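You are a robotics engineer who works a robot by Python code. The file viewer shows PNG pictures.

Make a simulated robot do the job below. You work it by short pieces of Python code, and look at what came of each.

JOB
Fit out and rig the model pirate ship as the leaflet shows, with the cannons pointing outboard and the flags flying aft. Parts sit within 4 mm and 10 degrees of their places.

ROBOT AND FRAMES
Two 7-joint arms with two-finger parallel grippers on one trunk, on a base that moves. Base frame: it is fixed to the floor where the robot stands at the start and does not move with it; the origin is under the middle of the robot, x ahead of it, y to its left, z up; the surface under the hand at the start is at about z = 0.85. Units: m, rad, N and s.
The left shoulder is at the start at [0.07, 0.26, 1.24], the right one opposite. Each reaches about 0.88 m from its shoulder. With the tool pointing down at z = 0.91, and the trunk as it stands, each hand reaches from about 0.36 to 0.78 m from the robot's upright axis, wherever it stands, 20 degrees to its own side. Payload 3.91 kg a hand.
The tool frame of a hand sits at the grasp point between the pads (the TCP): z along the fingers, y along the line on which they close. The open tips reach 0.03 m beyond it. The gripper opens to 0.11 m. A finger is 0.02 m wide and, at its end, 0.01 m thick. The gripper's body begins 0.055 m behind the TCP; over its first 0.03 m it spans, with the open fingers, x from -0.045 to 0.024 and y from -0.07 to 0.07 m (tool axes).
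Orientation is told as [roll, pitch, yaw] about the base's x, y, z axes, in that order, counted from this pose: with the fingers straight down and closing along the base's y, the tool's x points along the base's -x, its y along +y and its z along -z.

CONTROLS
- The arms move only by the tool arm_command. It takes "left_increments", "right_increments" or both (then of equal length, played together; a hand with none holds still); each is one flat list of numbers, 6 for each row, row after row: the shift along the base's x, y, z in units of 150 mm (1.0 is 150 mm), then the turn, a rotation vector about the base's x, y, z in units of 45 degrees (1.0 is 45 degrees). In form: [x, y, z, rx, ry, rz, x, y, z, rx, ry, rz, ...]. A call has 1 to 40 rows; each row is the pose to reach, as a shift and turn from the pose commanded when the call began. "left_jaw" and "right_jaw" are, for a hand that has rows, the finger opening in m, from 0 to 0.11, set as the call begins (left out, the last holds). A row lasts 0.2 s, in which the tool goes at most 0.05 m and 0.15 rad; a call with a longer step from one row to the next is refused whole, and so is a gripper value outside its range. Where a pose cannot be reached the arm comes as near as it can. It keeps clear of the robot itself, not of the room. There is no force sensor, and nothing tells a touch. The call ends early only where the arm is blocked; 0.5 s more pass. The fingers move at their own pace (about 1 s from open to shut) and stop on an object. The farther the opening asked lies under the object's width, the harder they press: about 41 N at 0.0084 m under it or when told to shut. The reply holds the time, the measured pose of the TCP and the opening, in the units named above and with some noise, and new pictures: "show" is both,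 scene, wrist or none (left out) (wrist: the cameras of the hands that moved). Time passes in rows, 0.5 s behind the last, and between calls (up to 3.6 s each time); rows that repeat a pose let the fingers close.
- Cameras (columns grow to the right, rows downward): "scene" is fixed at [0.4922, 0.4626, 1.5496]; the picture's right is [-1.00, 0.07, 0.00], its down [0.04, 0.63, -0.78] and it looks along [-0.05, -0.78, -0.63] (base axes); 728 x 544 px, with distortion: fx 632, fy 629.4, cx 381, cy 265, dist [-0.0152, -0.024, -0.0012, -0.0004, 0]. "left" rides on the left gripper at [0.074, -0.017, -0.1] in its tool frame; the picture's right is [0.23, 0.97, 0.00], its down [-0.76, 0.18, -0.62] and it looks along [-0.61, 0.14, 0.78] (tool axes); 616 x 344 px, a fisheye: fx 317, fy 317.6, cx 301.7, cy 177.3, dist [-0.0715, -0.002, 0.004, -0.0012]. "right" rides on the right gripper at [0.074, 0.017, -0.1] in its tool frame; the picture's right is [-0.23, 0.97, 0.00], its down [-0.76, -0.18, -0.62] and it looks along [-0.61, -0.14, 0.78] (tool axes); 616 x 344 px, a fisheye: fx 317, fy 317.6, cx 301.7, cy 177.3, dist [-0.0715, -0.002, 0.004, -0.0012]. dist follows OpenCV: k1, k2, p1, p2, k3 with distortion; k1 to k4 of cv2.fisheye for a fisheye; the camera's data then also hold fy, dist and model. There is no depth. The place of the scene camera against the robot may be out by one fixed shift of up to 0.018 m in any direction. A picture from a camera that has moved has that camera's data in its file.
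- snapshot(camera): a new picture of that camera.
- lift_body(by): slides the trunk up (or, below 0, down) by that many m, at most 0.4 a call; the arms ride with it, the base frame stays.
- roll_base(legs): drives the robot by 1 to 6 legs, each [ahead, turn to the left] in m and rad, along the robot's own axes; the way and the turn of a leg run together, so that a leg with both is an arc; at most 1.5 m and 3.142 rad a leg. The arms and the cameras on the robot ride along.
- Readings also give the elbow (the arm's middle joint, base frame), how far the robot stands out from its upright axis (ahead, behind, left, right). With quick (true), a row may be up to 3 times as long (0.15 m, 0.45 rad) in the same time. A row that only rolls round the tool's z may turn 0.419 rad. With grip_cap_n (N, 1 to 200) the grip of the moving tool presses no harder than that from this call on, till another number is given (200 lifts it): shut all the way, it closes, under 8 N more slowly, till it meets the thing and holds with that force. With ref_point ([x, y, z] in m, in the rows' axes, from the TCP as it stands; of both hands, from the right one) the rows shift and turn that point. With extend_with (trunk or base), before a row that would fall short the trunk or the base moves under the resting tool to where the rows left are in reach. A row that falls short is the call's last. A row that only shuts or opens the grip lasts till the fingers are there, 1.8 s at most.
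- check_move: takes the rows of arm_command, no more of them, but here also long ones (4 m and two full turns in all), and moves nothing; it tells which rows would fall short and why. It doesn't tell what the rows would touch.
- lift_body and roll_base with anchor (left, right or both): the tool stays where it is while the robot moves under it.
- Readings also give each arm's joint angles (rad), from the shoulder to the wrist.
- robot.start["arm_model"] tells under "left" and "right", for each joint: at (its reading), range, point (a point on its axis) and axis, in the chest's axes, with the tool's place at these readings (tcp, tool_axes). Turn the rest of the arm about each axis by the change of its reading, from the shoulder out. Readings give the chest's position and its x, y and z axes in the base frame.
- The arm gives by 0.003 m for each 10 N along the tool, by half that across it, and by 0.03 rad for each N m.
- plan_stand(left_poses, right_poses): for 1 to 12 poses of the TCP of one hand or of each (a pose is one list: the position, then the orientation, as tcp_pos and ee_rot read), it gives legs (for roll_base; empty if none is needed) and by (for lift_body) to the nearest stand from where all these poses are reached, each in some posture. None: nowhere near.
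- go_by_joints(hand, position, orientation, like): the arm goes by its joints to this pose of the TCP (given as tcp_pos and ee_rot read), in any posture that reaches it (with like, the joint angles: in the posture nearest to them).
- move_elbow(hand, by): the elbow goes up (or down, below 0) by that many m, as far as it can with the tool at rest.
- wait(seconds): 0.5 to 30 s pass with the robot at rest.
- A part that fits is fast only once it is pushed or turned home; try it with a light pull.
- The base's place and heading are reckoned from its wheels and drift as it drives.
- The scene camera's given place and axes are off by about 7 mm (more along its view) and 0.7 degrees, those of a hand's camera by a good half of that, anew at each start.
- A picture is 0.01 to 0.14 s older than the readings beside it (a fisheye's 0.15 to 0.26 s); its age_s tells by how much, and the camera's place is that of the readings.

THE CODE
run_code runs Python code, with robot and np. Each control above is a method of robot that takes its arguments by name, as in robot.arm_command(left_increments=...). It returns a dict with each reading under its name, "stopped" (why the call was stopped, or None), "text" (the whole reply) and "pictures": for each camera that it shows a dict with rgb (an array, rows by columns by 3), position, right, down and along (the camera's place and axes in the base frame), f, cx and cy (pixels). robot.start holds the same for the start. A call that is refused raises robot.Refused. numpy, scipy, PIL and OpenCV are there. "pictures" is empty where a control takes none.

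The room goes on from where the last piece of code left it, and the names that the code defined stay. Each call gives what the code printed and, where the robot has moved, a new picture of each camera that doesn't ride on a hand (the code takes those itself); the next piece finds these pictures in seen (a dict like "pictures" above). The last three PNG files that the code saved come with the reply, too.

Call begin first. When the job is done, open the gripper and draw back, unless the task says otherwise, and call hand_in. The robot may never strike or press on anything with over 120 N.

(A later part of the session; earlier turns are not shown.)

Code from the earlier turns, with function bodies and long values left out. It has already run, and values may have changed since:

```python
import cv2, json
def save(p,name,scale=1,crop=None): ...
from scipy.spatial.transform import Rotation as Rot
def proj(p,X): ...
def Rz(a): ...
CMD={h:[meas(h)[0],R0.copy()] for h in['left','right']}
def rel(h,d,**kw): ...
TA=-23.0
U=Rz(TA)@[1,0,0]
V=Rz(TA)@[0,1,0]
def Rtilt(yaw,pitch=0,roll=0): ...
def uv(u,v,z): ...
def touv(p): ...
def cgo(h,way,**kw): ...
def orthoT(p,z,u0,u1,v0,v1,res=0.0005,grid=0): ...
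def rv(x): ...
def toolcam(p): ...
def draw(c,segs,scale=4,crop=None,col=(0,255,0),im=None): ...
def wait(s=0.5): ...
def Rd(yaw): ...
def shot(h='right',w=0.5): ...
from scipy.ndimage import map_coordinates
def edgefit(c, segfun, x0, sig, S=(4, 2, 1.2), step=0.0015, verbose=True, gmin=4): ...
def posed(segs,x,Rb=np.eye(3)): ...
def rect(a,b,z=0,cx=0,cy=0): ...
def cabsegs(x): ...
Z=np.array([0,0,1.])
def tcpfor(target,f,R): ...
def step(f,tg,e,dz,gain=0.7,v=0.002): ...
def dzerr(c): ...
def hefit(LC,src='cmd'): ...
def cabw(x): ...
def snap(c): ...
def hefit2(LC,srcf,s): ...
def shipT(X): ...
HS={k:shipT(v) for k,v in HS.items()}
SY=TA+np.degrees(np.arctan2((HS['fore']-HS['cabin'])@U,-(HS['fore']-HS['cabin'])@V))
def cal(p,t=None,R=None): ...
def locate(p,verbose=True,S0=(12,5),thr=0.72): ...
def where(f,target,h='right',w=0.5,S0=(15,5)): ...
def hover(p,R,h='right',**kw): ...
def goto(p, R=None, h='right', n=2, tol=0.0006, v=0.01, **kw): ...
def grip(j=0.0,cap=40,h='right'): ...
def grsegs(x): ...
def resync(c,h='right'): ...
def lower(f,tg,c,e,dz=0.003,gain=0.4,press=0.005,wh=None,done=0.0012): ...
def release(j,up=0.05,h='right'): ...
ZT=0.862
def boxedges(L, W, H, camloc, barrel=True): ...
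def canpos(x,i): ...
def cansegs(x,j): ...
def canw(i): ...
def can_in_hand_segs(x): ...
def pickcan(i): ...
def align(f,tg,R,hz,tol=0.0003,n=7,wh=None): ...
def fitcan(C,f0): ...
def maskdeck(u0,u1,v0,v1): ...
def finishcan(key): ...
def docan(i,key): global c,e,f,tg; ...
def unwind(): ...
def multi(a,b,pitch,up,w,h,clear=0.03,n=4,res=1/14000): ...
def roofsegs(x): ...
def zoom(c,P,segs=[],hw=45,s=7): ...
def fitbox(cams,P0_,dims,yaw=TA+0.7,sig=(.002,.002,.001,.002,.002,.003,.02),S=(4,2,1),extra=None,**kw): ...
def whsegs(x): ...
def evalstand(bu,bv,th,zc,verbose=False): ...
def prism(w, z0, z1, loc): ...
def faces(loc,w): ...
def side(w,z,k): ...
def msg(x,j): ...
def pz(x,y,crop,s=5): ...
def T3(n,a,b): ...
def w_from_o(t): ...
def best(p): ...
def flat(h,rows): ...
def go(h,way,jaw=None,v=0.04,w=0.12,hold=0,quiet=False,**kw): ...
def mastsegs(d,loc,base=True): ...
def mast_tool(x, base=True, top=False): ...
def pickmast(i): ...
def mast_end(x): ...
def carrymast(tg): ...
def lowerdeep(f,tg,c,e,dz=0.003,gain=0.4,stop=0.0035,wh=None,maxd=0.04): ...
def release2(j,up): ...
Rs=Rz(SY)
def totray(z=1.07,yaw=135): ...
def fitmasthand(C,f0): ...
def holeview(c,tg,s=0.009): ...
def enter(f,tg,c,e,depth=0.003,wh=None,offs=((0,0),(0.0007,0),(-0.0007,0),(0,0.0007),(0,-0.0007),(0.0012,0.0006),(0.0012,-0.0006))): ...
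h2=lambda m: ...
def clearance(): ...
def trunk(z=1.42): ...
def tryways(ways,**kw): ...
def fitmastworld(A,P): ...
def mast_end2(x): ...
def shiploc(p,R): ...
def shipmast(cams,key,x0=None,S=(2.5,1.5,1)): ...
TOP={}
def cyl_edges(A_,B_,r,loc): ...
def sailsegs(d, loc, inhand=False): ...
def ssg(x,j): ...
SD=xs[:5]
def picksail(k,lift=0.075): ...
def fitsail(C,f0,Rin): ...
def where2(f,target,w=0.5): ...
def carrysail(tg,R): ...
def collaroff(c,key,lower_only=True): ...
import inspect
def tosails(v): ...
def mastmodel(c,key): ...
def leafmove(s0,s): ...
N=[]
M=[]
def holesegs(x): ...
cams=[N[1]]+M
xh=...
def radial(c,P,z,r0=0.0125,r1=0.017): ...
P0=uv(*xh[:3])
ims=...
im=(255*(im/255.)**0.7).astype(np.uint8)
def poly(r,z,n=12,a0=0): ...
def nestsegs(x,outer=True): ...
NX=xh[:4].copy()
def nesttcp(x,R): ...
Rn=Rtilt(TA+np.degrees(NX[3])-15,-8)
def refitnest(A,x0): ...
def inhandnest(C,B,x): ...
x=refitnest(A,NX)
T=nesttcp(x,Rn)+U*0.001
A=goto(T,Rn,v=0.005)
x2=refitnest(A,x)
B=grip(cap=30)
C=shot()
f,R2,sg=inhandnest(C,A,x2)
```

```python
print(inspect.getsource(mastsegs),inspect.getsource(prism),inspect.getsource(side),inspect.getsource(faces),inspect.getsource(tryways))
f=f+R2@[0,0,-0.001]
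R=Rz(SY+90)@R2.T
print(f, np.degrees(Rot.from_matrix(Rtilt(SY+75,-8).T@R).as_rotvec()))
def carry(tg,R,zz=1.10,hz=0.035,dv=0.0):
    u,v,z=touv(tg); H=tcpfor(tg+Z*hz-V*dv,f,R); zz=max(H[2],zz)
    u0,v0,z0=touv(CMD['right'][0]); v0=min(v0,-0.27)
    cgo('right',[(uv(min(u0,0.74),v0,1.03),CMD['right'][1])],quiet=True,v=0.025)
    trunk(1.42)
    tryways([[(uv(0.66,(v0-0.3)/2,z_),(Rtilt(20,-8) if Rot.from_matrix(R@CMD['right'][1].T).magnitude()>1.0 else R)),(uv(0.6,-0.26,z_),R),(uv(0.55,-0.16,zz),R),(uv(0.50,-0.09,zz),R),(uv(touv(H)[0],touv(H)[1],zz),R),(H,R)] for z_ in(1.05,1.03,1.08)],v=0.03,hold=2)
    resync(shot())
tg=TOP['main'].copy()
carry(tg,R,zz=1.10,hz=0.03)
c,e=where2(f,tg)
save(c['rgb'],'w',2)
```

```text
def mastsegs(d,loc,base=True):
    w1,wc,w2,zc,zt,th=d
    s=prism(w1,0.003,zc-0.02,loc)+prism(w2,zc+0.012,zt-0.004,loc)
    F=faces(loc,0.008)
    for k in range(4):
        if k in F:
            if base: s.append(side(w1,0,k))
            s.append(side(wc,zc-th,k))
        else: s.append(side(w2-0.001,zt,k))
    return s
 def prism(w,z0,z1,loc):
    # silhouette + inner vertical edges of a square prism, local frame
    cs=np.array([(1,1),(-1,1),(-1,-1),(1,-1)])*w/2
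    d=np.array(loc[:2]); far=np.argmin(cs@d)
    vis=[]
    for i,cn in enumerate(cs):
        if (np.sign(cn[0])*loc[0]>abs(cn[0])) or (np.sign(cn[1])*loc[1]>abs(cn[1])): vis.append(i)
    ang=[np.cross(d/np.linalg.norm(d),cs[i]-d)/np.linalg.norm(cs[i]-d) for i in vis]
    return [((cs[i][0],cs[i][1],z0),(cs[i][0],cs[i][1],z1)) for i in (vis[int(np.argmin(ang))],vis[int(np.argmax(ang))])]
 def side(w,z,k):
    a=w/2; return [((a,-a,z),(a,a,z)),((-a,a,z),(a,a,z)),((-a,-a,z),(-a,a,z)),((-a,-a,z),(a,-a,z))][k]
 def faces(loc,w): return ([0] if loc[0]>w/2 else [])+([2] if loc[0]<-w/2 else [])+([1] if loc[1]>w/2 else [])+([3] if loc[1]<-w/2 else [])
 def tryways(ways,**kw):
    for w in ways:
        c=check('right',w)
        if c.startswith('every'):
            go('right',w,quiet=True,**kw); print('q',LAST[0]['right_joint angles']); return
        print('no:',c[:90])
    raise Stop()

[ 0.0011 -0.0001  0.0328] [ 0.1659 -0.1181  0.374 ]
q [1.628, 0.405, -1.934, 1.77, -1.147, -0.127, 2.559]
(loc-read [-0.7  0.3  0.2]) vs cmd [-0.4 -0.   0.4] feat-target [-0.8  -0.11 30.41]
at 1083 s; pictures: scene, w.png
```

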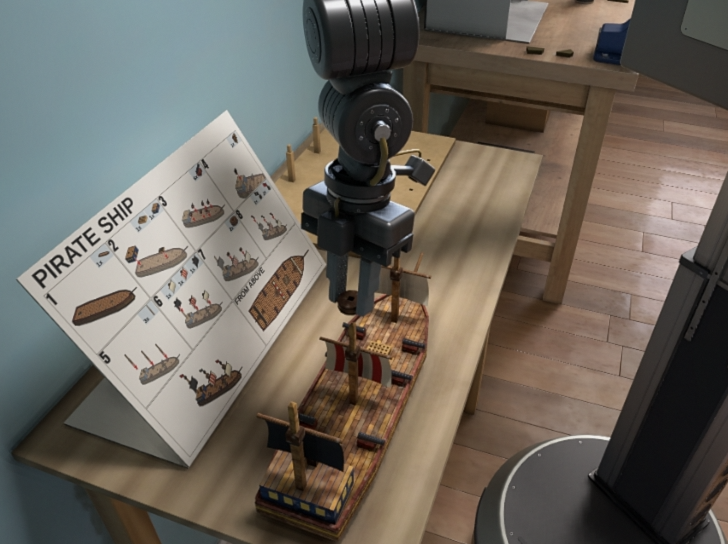

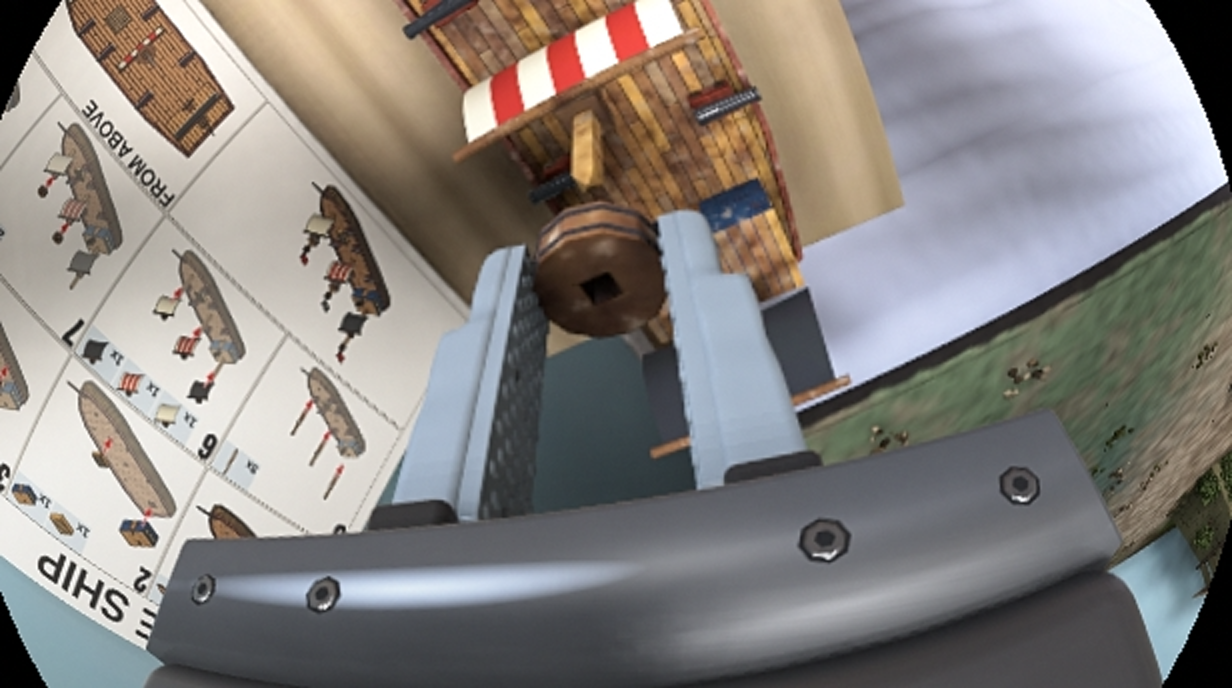

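```python
def tipsegs(c,key,x,z0=-0.034):
    P=TOP[key]; base=HS[key]; L=P[2]-base[2]
    loc=Rs.T@(c['position']-P)
    s=prism(0.0063,z0,-0.005,loc)
    F=faces(loc,0.006)
    s+=[side(0.0053,0,k) for k in range(4) if k not in F]
    X=np.array(s)@Rs.T; d=U*x[0]+V*x[1]
    lean=((P+d)-base)[:2]/L
    X[...,:2]+=X[...,2:]*lean
    return X+P+d
def tipfit(cams,key,z0=-0.034):
    x=edgefit(list(cams),lambda x,j:tipsegs(cams[j],key,x,z0),[0,0],[.002,.002],S=(3,1.5,1),step=0.0006,gmin=3)
    print(key,'tip',touv(TOP[key])[:2]+x,'from plumb',np.round((touv(TOP[key]-HS[key])[:2]+x)*1000,1))
    return x
cA=c
rel('right',U*0.05+Z*0.005,v=0.02,hold=2,quiet=True); cB,_=where2(f,tg)
rel('right',-U*0.085,v=0.02,hold=2,quiet=True); cC,_=where2(f,tg)
rel('right',U*0.035-Z*0.005,v=0.02,hold=2,quiet=True)
for k in (cA,cB,cC): tipfit([k],'main')
x=tipfit([cA,cB,cC],'main')
save(np.hstack([zoom(k,TOP['main']-Z*0.015,tipsegs(k,'main',x),hw=35,s=7) for k in(cA,cB,cC)]),'z')
```

```text
(loc-read [-0.2  0.1  0.2]) vs cmd [-0.6  0.2  0. ] feat-target [49.15  0.17 35.05]
(loc-read [-0.4 -0.3  0.5]) vs cmd [0.7 0.  0.7] feat-target [-34.5    0.07  35.77]
edgefit n 109 med px 0.20 x [ 0.12 -2.35]
main tip [0.4915 0.1353] from plumb [ 0.1 -2.4]
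edgefit n 88 med px 0.18 x [-1.49  1.54]
main tip [0.4898 0.1392] from plumb [-1.5  1.5]
edgefit n 101 med px 0.12 x [-1.7 -5.1]
main tip [0.4896 0.1325] from plumb [-1.7 -5.1]
edgefit n 300 med px 0.20 x [-0.47 -3.79]
main tip [0.4909 0.1338] from plumb [-0.4 -3.8]
at 1088 s; pictures: scene, z.png
```

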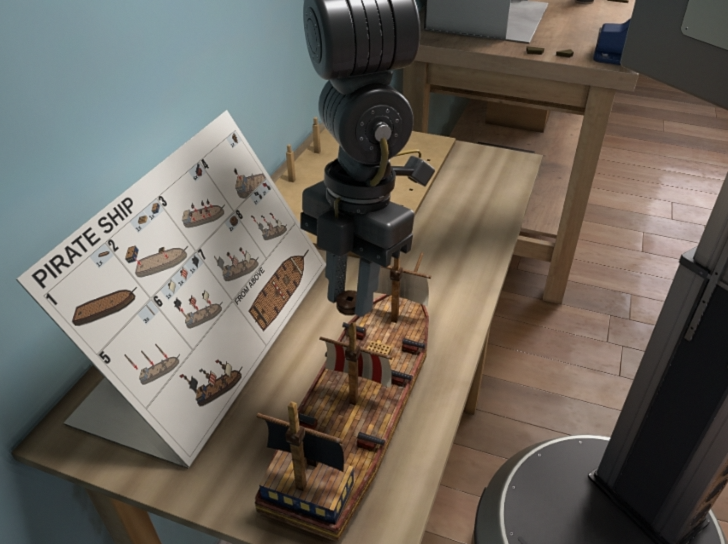

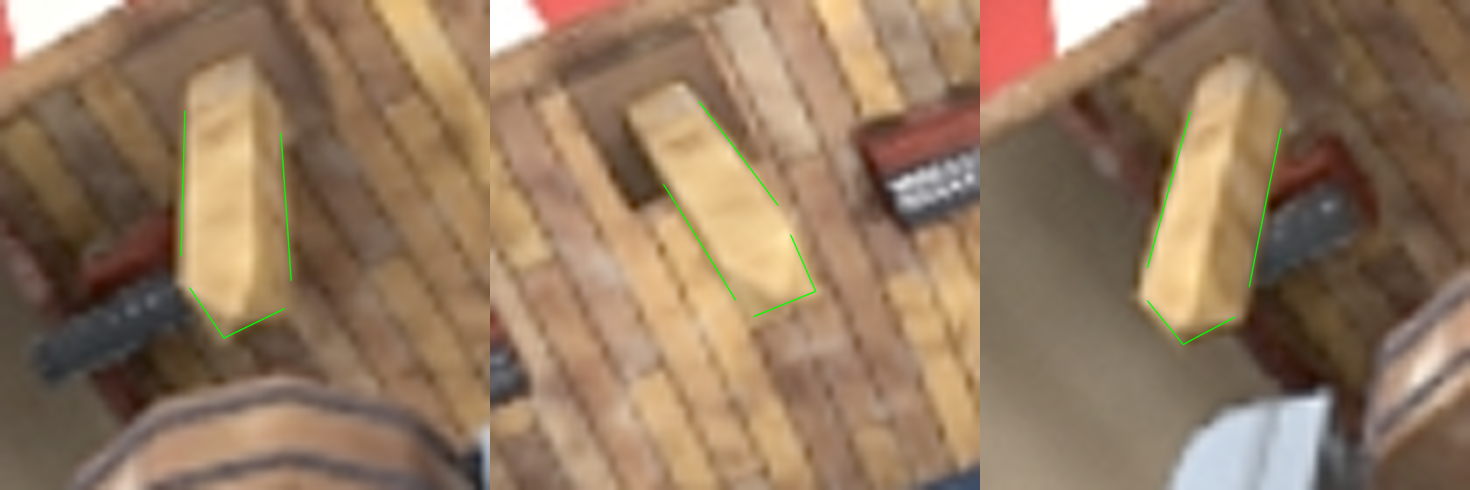

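```python
tg=TOP['main']+U*x[0]+V*x[1]
c,e=align(f,tg,R,0.010,tol=0.0005,n=3,wh=where2)
c,e=align(f,tg,R,0.002,tol=0.0005,n=4,wh=where2)
t2,c,e=enter(f,tg,c,e,depth=0.007,wh=where2)
for k in range(3):
    rel('right',-0.3*np.array([e[0],e[1],0])-Z*0.003,v=0.002,hold=1,quiet=True)
    c,e=where2(f,t2)
    if dzerr(c)>0.0025: break
save(c['rgb'],'w',2)
```

```text
(loc-read [-0.5 -0.7  0.5]) vs cmd [0.5 0.8 0.8] feat-target [ 0.76  4.56 30.85]
(loc-read [-0.8 -0.9 -0.3]) vs cmd [-0.5 -1.1 -0.4] feat-target [-0.47 -0.6  11.71]
(loc-read [-0.8 -0.2  0.6]) vs cmd [-0.2  0.2 -0.1] feat-target [-0.36  0.05 10.36]
(loc-read [-0.8 -0.1  0.6]) vs cmd [0. 0. 0.] feat-target [-0.36  0.07 10.36]
(loc-read [-1.2 -0.   0.5]) vs cmd [-0.4  0.4  1. ] feat-target [-0.49  0.44  3.8 ]
(loc-read [-0.7 -0.3 -0.2]) vs cmd [ 0.1 -0.3 -0.1] feat-target [-0.02 -0.14  2.42]
(loc-read [-0.6 -0.1  0.6]) vs cmd [ 0.   0.2 -0.3] feat-target [0.   0.11 0.32]
(loc-read [-1.1 -0.3  0.3]) vs cmd [-0.   0.5 -0.7] feat-target [-0.02  0.36 -1.89]
(loc-read [-0.8 -0.6  0.4]) vs cmd [-0.4  0.  -0.5] feat-target [-0.4  -0.28 -3.49]
(loc-read [-0.9 -0.5 -0.3]) vs cmd [-0.5  0.3 -0.2] feat-target [-0.35  0.12 -5.03]
(loc-read [-0.4  0.3  0.1]) vs cmd [-0.2 -0.1 -0.1] feat-target [ 0.12 -0.37 -6.73]
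(loc-read [-0.6  0.2  0.5]) vs cmd [ 0.4 -0.5  0.2] feat-target [ 0.76 -0.53 -8.16]
entered with offset (0, 0)
(loc-read [-0.9  0.4  0.5]) vs cmd [-0.8  0.3 -0.1] feat-target [ -0.67   0.38 -11.48]
(loc-read [-0.7 -0.3 -0.5]) vs cmd [-0.5 -0.1 -1. ] feat-target [ -0.17  -0.07 -15.39]
(loc-read [-0.5 -0.9  0.1]) vs cmd [-0.2  0.3 -0.8] feat-target [  0.14   0.31 -18.16]
at 1105 s; pictures: scene, w.png
```

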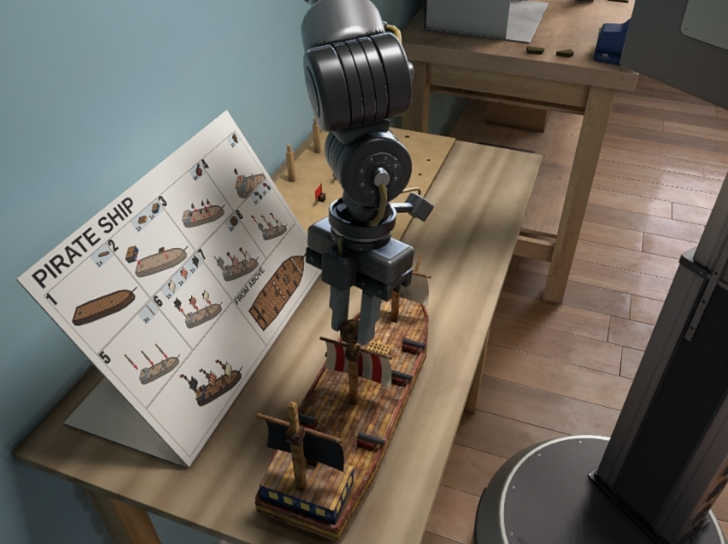

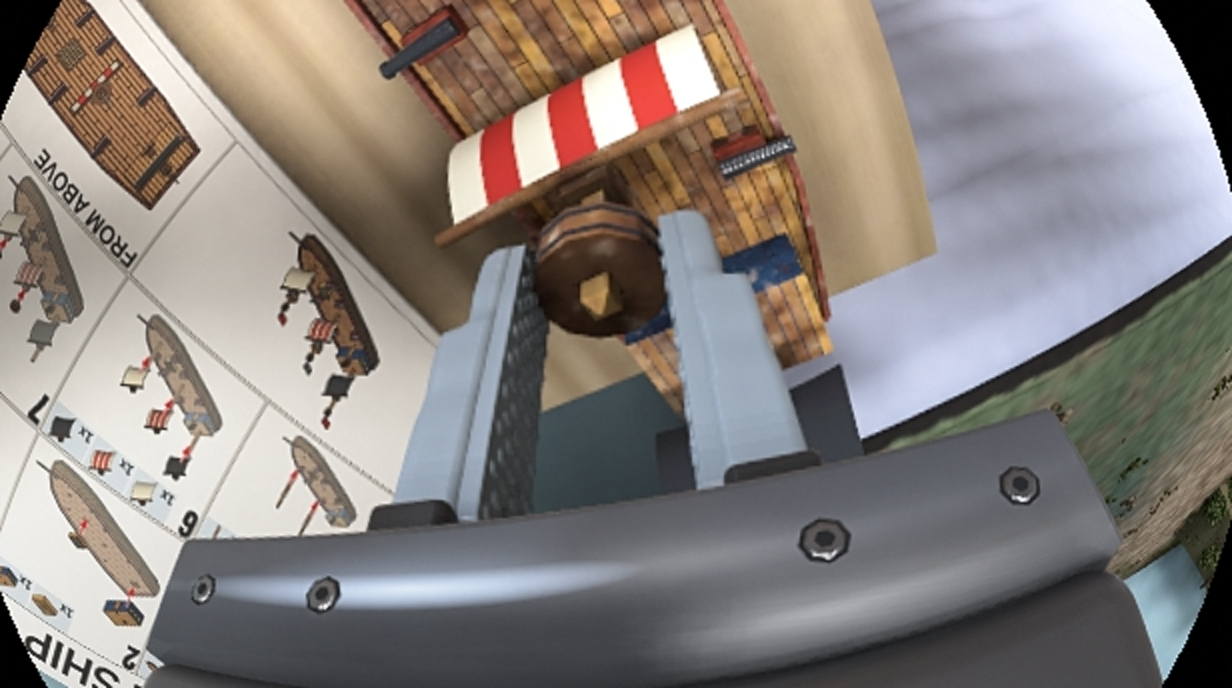

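```python
tp=TOP['main'].copy()
c,e=where2(f,tp)
c,e=lowerdeep(f,tp,c,e,dz=0.003,gain=0.35,wh=where2,maxd=0.043,stop=0.002)
save(c['rgb'],'w0',2)
if -0.042<e[2]<-0.036:
    release2(0.045,0.075)
    cA,_=where2(f,tp); resync(cA)
    save(cA['rgb'],'w',2)
```

```text
(loc-read [-0.4 -0.9  0.1]) vs cmd [-0.1  0.3 -0.7] feat-target [ -0.25  -3.43 -18.07]
(loc-read [-0.5 -0.6  0.4]) vs cmd [ 0.5  1.  -0.3] feat-target [  0.42  -1.59 -20.73]
(loc-read [-0.5 -0.7  0.2]) vs cmd [-0.3  0.3  0.2] feat-target [ -0.47  -1.67 -23.21]
(loc-read [-0.5 -0.5 -0.4]) vs cmd [ 0.7 -0.4 -0.6] feat-target [  0.69  -1.8  -26.95]
(loc-read [-0.6 -0.5  0.4]) vs cmd [ 0.8  0.2 -0.9] feat-target [  0.52  -0.6  -30.27]
(loc-read [-0.4 -0.5 -0.1]) vs cmd [ 0.2  0.8 -0.9] feat-target [ -0.3    0.21 -33.25]
(loc-read [-0.5 -0.2  0. ]) vs cmd [-0.   1.2 -1.5] feat-target [ -0.35   0.48 -36.91]
(loc-read [-0.8 -1.1  0.1]) vs cmd [ 0.4  0.6 -1.1] feat-target [  0.18  -0.25 -39.49]
(loc-read [-0.7 -0.7 -0.1]) vs cmd [0.2 0.7 0.3] feat-target [ -0.05   0.03 -41.11]
(loc-read [-0.3  0.   0.1]) vs cmd [-0.4  1.6  2.9] feat-target [ -0.68   0.95 -41.46]
(loc-read [-0.2 -0.4 -0. ]) vs cmd [-0.4  1.6  4.7] feat-target [ -0.6    1.06 -41.61]
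(loc-read [-0.7 -0.3 -0.1]) vs cmd [-0.6  0.9  1.3] feat-target [ -0.85   0.18 -41.16]
STOPPED AT -41.16
(loc-read [-0.1 -0.4 -0.1]) vs cmd [0.9 0.5 0.1] feat-target [ 0.35 -0.26 32.64]
at 1123 s; pictures: scene, w0.png, w.png
```

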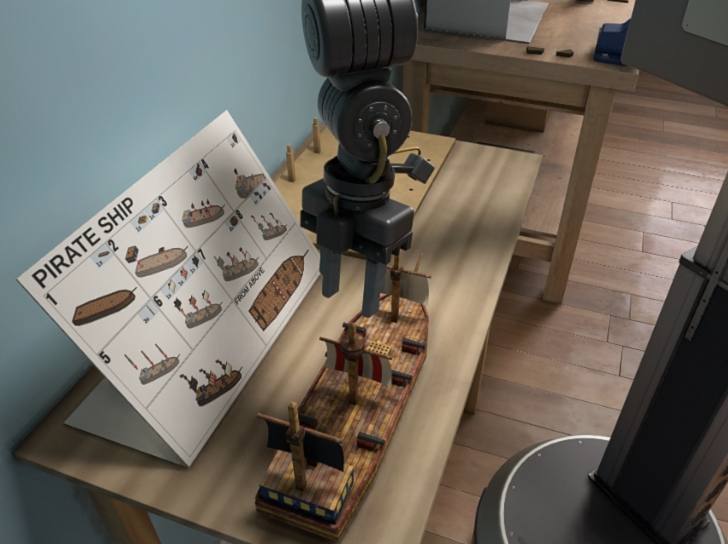

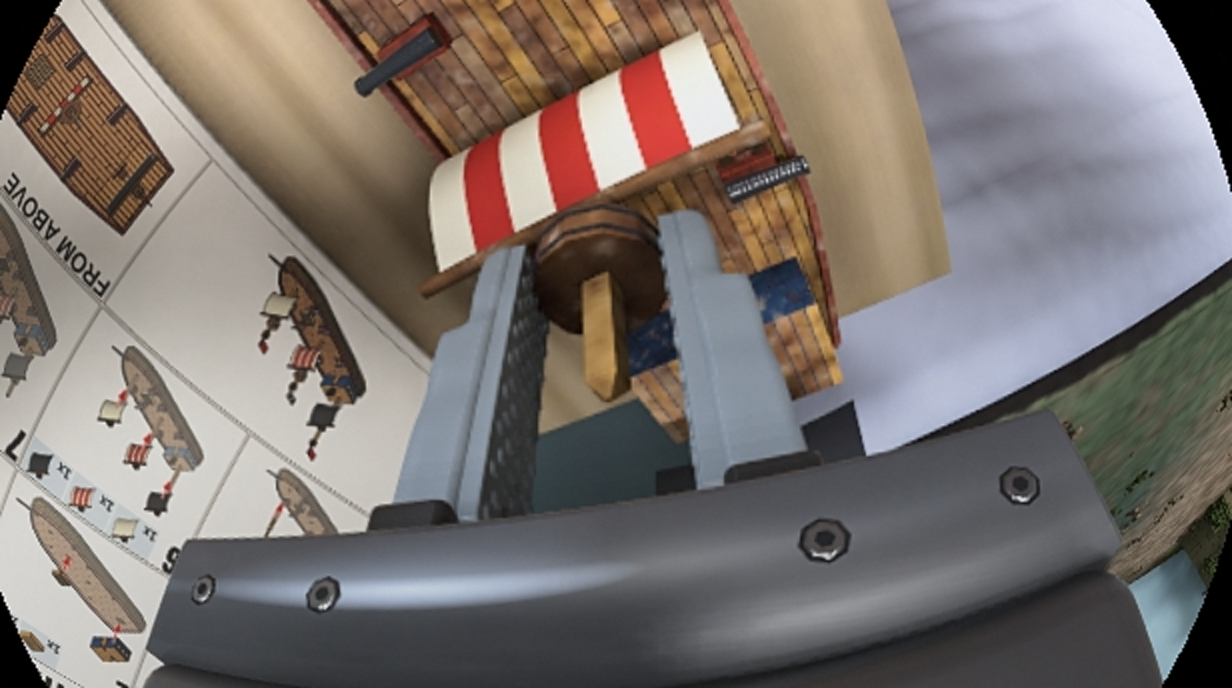

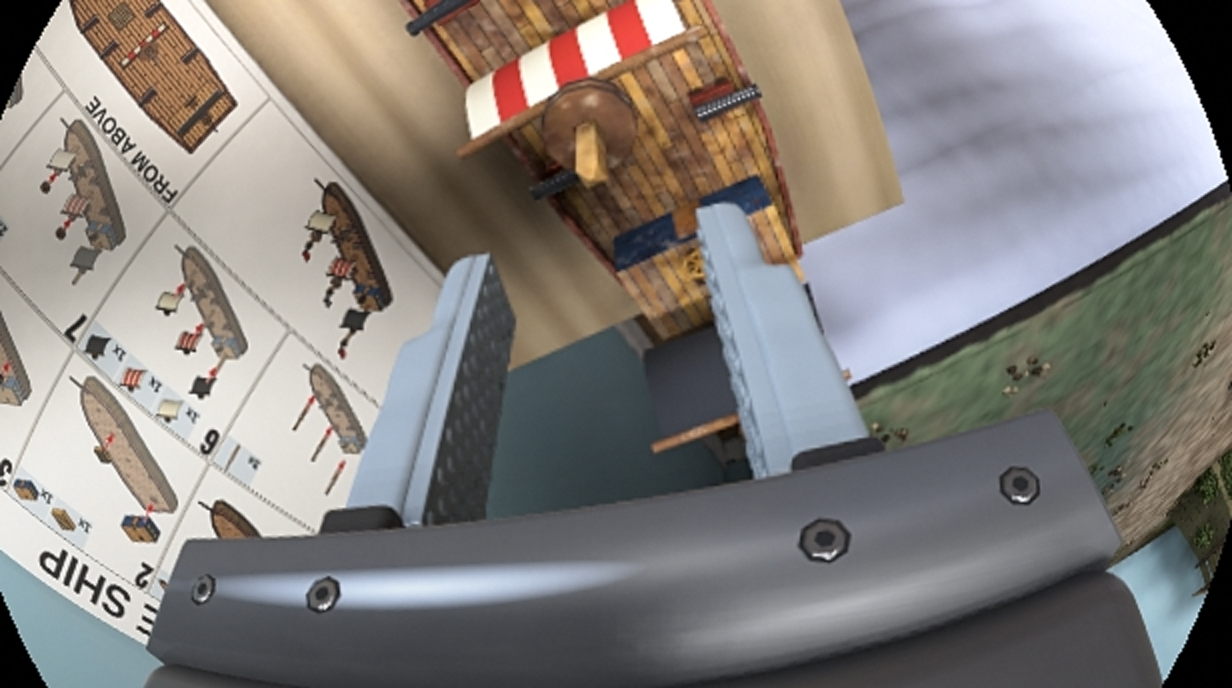

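```python
def look(way):
    cgo('right',way,quiet=True,v=0.03,hold=2); p=shot(); l=locate(p,verbose=False); print('loc' if l is not None else 'NOLOC',end=' '); return l or p
cs=[cA,look([(uv(.545,.125,1.09),Rd(52))]),look([(uv(.50,.125,1.09),Rd(100))]),look([(uv(.47,.12,1.09),Rd(150))])]
for k in cs: tipfit([k],'main',-0.024)
x=tipfit(cs,'main',-0.024)
save(np.hstack([zoom(k,TOP['main']-Z*0.015,tipsegs(k,'main',x,-0.024),hw=35,s=5) for k in cs]),'z')
cf=[look([(uv(.49,-.03,1.09),Rd(150))]),look([(uv(.50,-.04,1.09),Rd(100))]),look([(uv(.53,-.04,1.09),Rd(60))])]
xf=tipfit(cf,'fore')
save(np.hstack([zoom(k,TOP['fore']-Z*0.015,tipsegs(k,'fore',xf),hw=35,s=6) for k in cf]),'zf')
```

```text
loc loc loc edgefit n 75 med px 0.10 x [ 0.01 -2.72]
main tip [0.4914 0.1349] from plumb [ 0.  -2.7]
edgefit n 57 med px 0.03 x [-2.04  1.42]
main tip [0.4893 0.139 ] from plumb [-2.   1.4]
edgefit n 70 med px 0.28 x [ 0.47 -4.92]
main tip [0.4918 0.1327] from plumb [ 0.5 -4.9]
edgefit n 47 med px 0.31 x [-0.22 -0.34]
main tip [0.4911 0.1373] from plumb [-0.2 -0.4]
edgefit n 253 med px 0.26 x [-0.19 -2.92]
main tip [0.4911 0.1347] from plumb [-0.2 -2.9]
loc loc loc edgefit n 218 med px 0.41 x [-1.26  0.14]
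fore tip [ 0.4901 -0.0227] from plumb [-1.2  0.2]
at 1138 s; pictures: scene, z.png, zf.png
```

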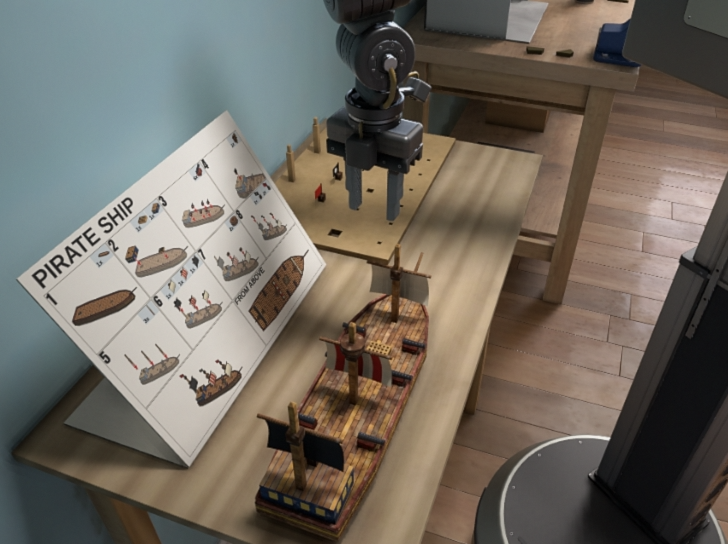

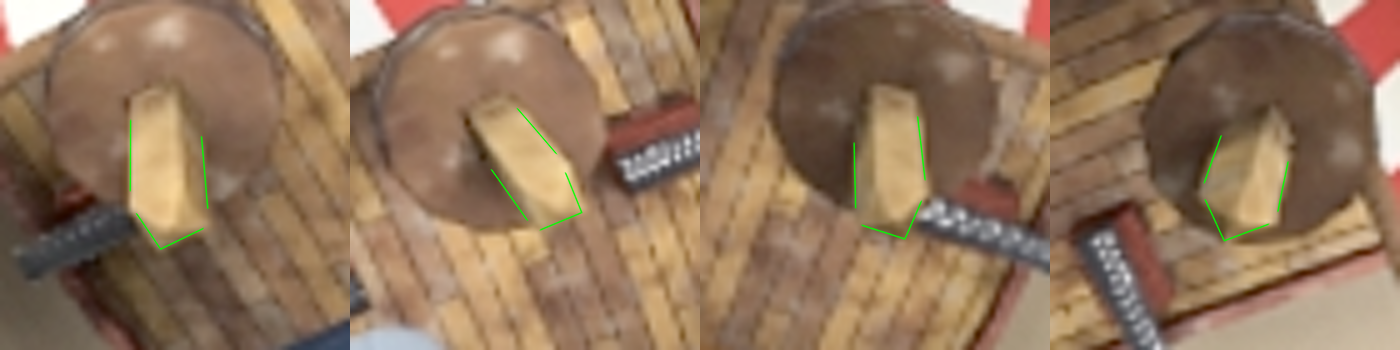

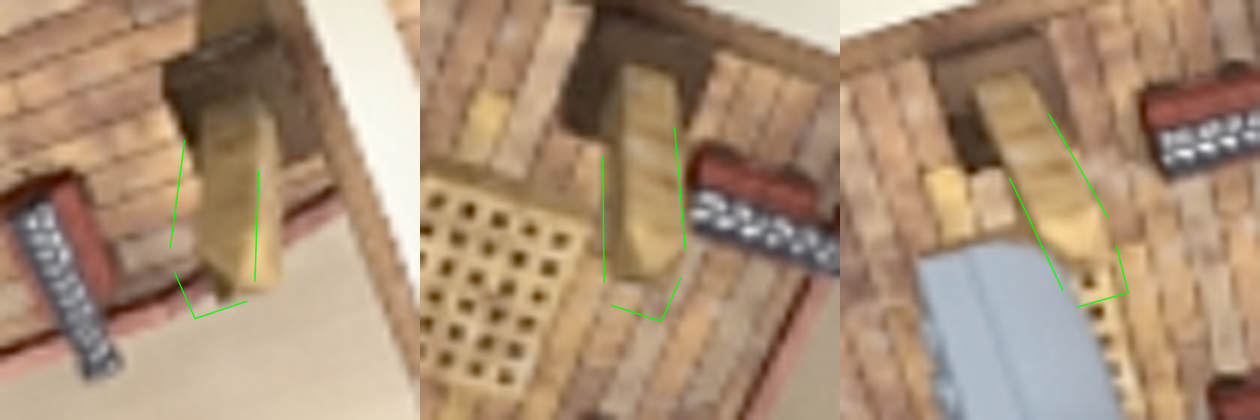

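```python
from scipy.spatial import ConvexHull
def tippts(key,x,z0):
    # x: du,dv,dz,h,wt,w
    P=TOP[key]; base=HS[key]; L=P[2]-base[2]
    q=np.array([(1,1),(-1,1),(-1,-1),(1,-1)])/2
    X=np.vstack([np.c_[q*x[5],[z0]*4],np.c_[q*x[5],[x[2]-x[3]]*4],np.c_[q*x[4],[x[2]]*4]])@Rs.T
    d=U*x[0]+V*x[1]; X[:,:2]+=X[:,2:]*((P+d)-base)[:2]/L
    return X+P+d
def hulledges(c,X,skip):
    h=ConvexHull(proj(c,X)).vertices
    return [(h[i],h[(i+1)%len(h)]) for i in range(len(h)) if not skip(h[i],h[(i+1)%len(h)])]
TS=[0,0.004,0.0025,0.0063]
def tipfit2(cams,key,x0=(0,-0.003),z0=-0.034,shape=False,S=(3,1.5,1)):
    x=np.r_[x0,TS]
    for it in range(2):
        E=[np.array(hulledges(c,tippts(key,x,z0),lambda a,b:a<4 and b<4)) for c in cams]
        sg=lambda x,j: tippts(key,x,z0)[E[j]]
        x=edgefit(list(cams),sg,x,[.002,.002]+([.001,.001,.001,.0003] if shape else [1e-5]*4),S=S if it==0 else (1.2,1),step=0.0005,gmin=3,verbose=it==1)
    print(key,'tip',touv(TOP[key])[:2]+x[:2],'from plumb',np.round((touv(TOP[key]-HS[key])[:2]+x[:2])*1000,1))
    return x,sg
x,sg=tipfit2(cs,'main',z0=-0.024,shape=True)
a=np.hstack([zoom(k,TOP['main']-Z*0.012,sg(x,j),hw=28,s=6) for j,k in enumerate(cs)])
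xf,sg=tipfit2(cf,'fore',shape=True)
b=np.hstack([zoom(k,TOP['fore']-Z*0.012,sg(xf,j),hw=28,s=8) for j,k in enumerate(cf)])
save(np.vstack([a,b]),'z')
```

```text
edgefit n 394 med px 0.20 x [-0.3  -2.88  1.84  2.77  3.21  6.51]
main tip [0.491  0.1347] from plumb [-0.3 -2.9]
edgefit n 373 med px 0.24 x [-0.09 -3.07  0.99  2.05  1.97  6.61]
fore tip [ 0.4913 -0.0259] from plumb [-0.1 -3. ]
at 1138 s; pictures: z.png
```

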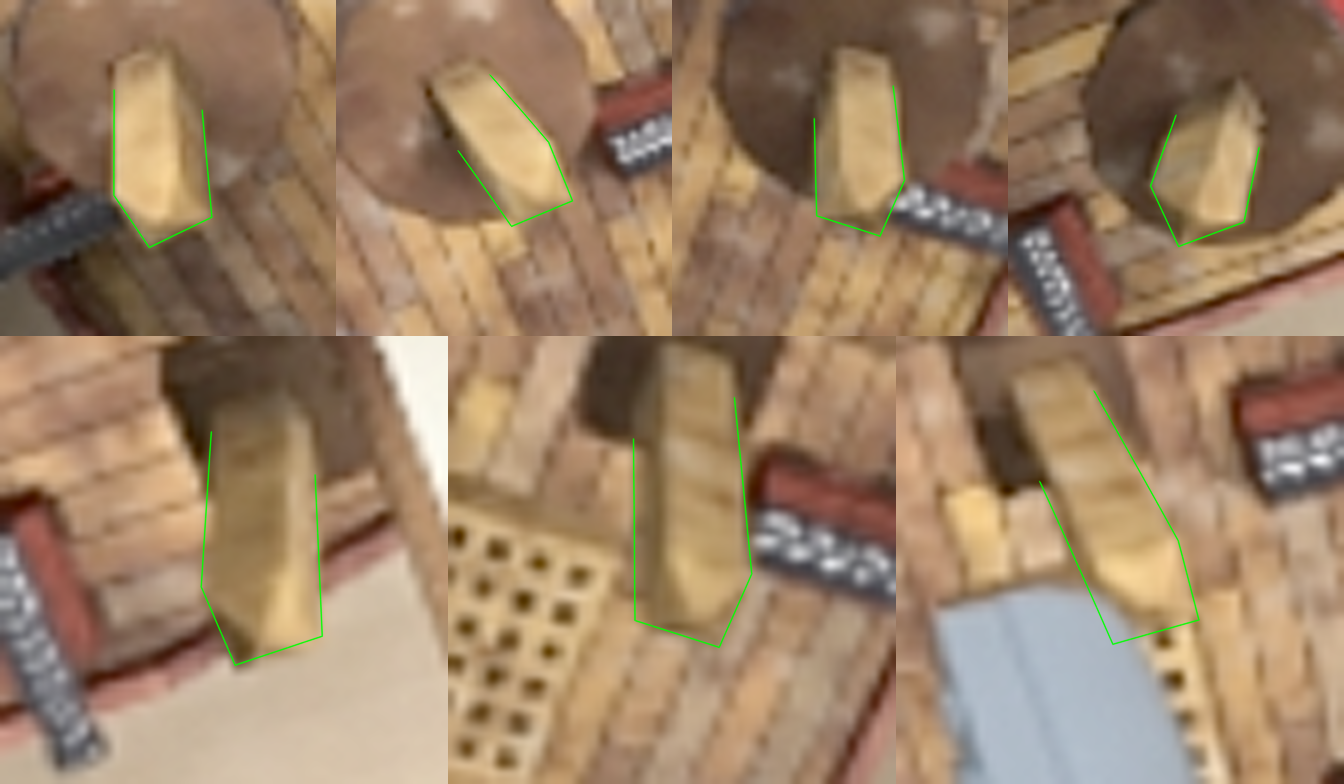

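```python
TS=[0.002,0.003,0.002,0.0065]
TIP={'main':TOP['main']+U*x[0]+V*x[1],'fore':TOP['fore']+U*xf[0]+V*xf[1]}
cgo('right',[(uv(.55,-.13,1.10),Rd(67))],quiet=True)
trunk(1.42)
tryways([[(uv(.62,-.28,z),Rd(67)),(uv(.70,-.42,z),Rtilt(30,0)),(uv(.73,-.56,0.98),Rd(0))] for z in(1.05,1.03,1.0)],jaw=0.044,hold=2)
c=shot(); resync(c); M2=[c]; clearance()
c=hover(uv(.735,-.575,0.95),Rd(45),v=0.02); M2.append(c)
save(np.vstack([cv2.resize(c['rgb'],None,fx=2,fy=2) for c in M2]),'w')
ims=[orthoT(c,0.8738,0.742-0.025,0.742+0.025,-0.574-0.025,-0.574+0.025,0.0001,0.01) for c in M2]
save(np.hstack(ims),'o')
```

```text
trunk None 1.4206
q [1.707, 1.904, -2.316, 1.346, -0.963, 0.082, 1.593]
u of elbow,j5,j6 [0.537 0.727 0.729] z [1.38  1.25  1.173] body max u 0.797 q [1.707, 1.904, -2.318, 1.346, -0.963, 0.082, 1.593]
at 1148 s; pictures: scene, w.png, o.png
```

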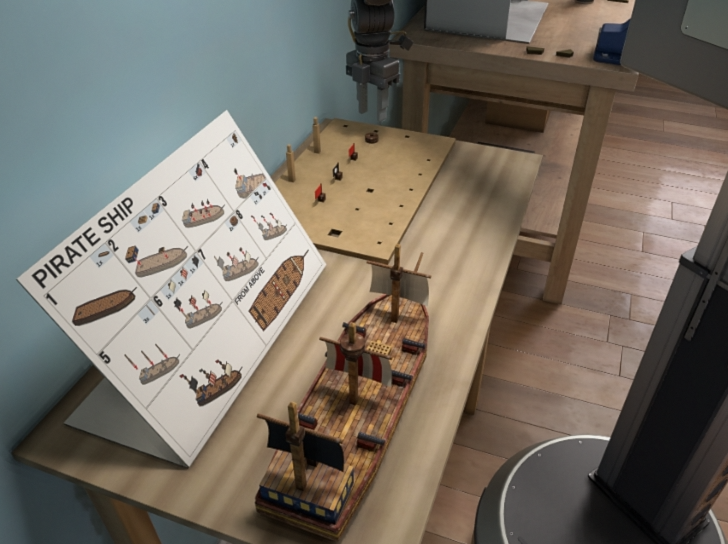

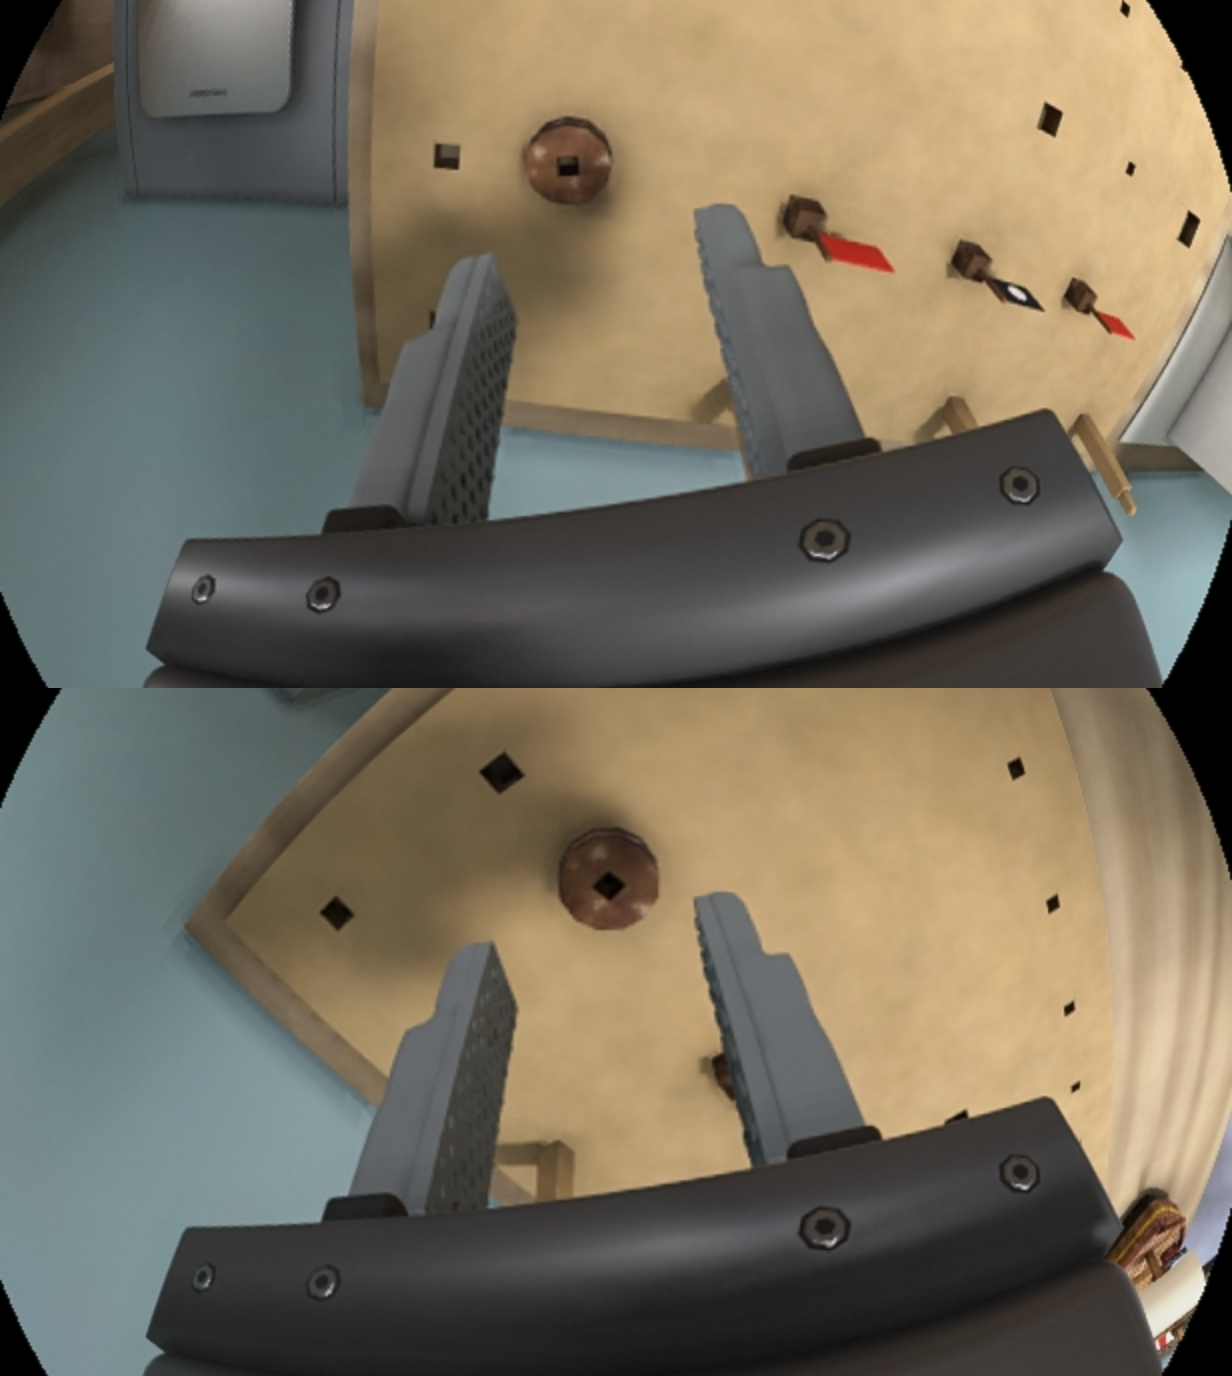

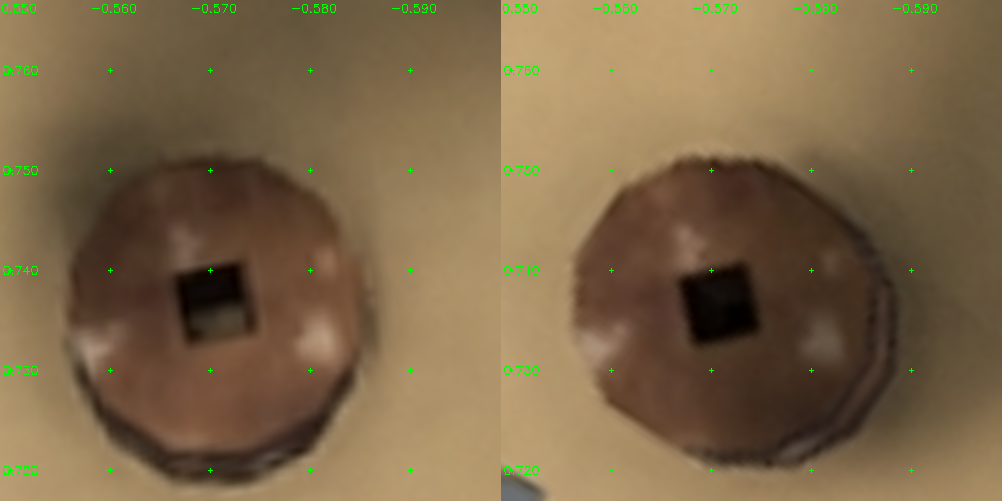

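```python
x=edgefit(M2,lambda x,j:nestsegs(x),[0.7367,-0.5707,0.8738,np.radians(13)],[.001,.001,.001,.1],S=(2,1.2,1),step=0.0005); print(x,np.degrees(x[3]))
Rn=Rtilt(TA+np.degrees(x[3])-15+90,0)
T=nesttcp(x,Rn)
cgo('right',[(T+Z*0.05,Rn)],jaw=0.044,quiet=True,v=0.02)
A=goto(T+Z*0.02,Rn,n=1,v=0.01); resync(A); clearance()
x1=refitnest(A,x)
save(draw(A,nestsegs(x1),2),'w')
```

```text
edgefit n 430 med px 0.19 x [ 736.82 -570.53  873.44  205.98]
[ 0.7368 -0.5705  0.8734  0.206 ] 11.801976804466719
goto err [0.4 1.2 0.5] jaw 0.0439
u of elbow,j5,j6 [0.616 0.716 0.738] z [1.383 1.178 1.105] body max u 0.81 q [1.065, 1.52, -2.574, 1.185, -0.065, 0.367, 1.014]
edgefit n 208 med px 0.22 x [ 736.36 -570.3   875.13  223.39]
nest [ 0.7364 -0.5703  0.8751] 12.799226381901176
at 1152 s; pictures: scene, w.png
```

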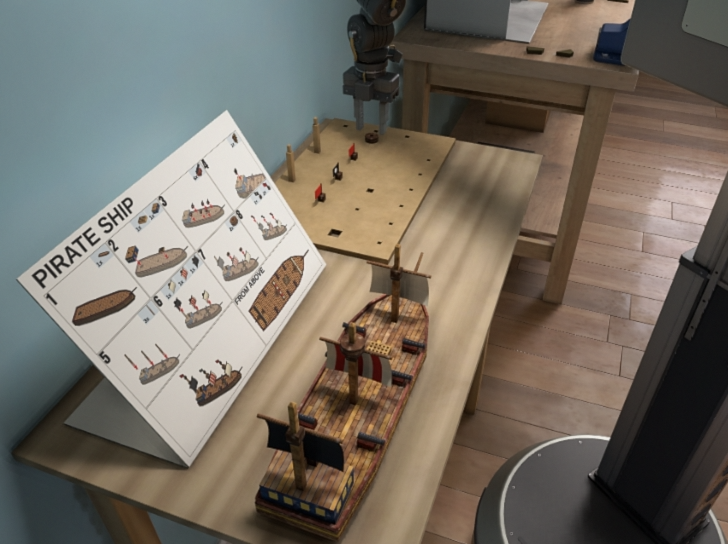

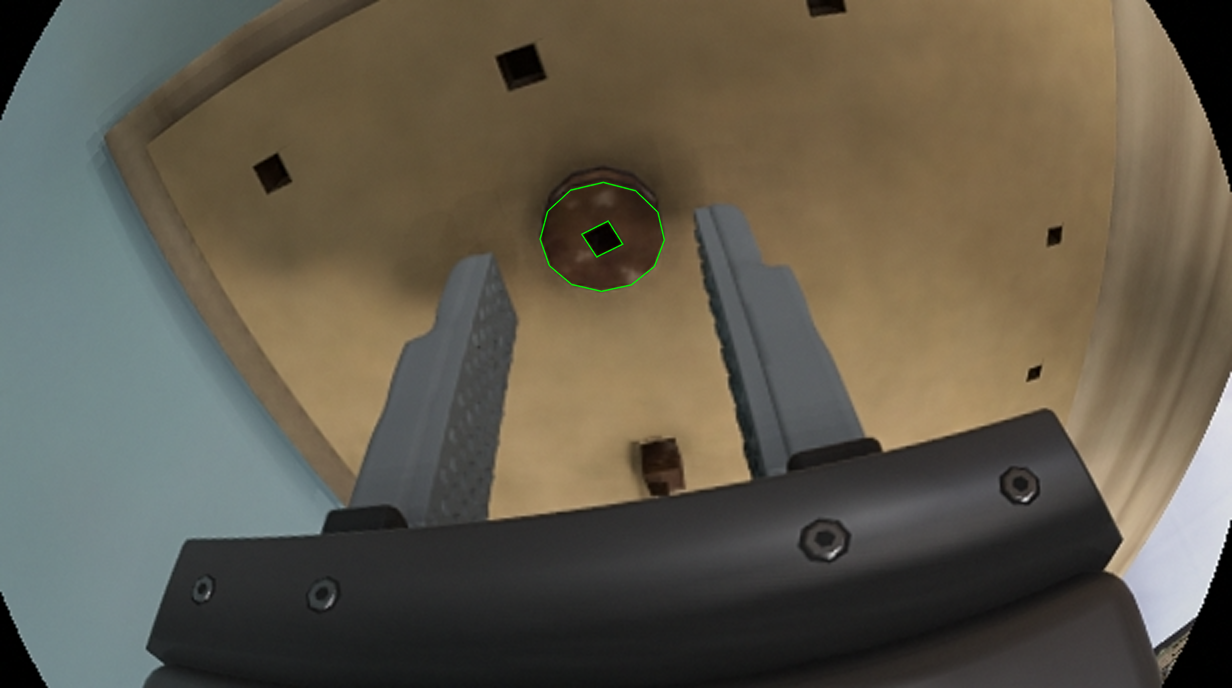

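```python
x1[2]=0.8738; x1=refitnest(A,x1)
T=nesttcp(x1,Rn)
A=goto(T,Rn,v=0.005)
x2=refitnest(A,np.r_[x1[:2],0.8738,x1[3]])
B=grip(cap=30)
rel('right',Z*0.02,v=0.005,quiet=True); rel('right',Z*0.075-U*0.015,v=0.02,hold=2,quiet=True)
C=shot(); resync(C); print(C['jaw'])
f,R2,sg=inhandnest(C,A,x2); f=f+R2@[0,0,-0.001]; print(f)
save(zoom(toolcam(C),f,sg,hw=50,s=8),'z'); save(C['rgb'],'c',2)
```

```text
edgefit n 209 med px 0.22 x [ 736.31 -570.49  875.43  226.41]
nest [ 0.7363 -0.5705  0.8754] 12.972141171448579
goto err [-0.5  0.5  0.7] jaw 0.0439
edgefit n 219 med px 0.21 x [ 735.64 -571.57  875.76  222.04]
nest [ 0.7356 -0.5716  0.8758] 12.721890581556986
grip 0.0278
0.0278
edgefit n 204 med px 0.19 x [-1.26 -0.01  1.17 -6.  ]
expected [ 1.5365  0.0172 19.9113] top [ 0.2786  0.0051 21.0816] turn -0.3439378118137588
[ 0.0002 -0.      0.0331]
at 1162 s; pictures: scene, z.png, c.png
```

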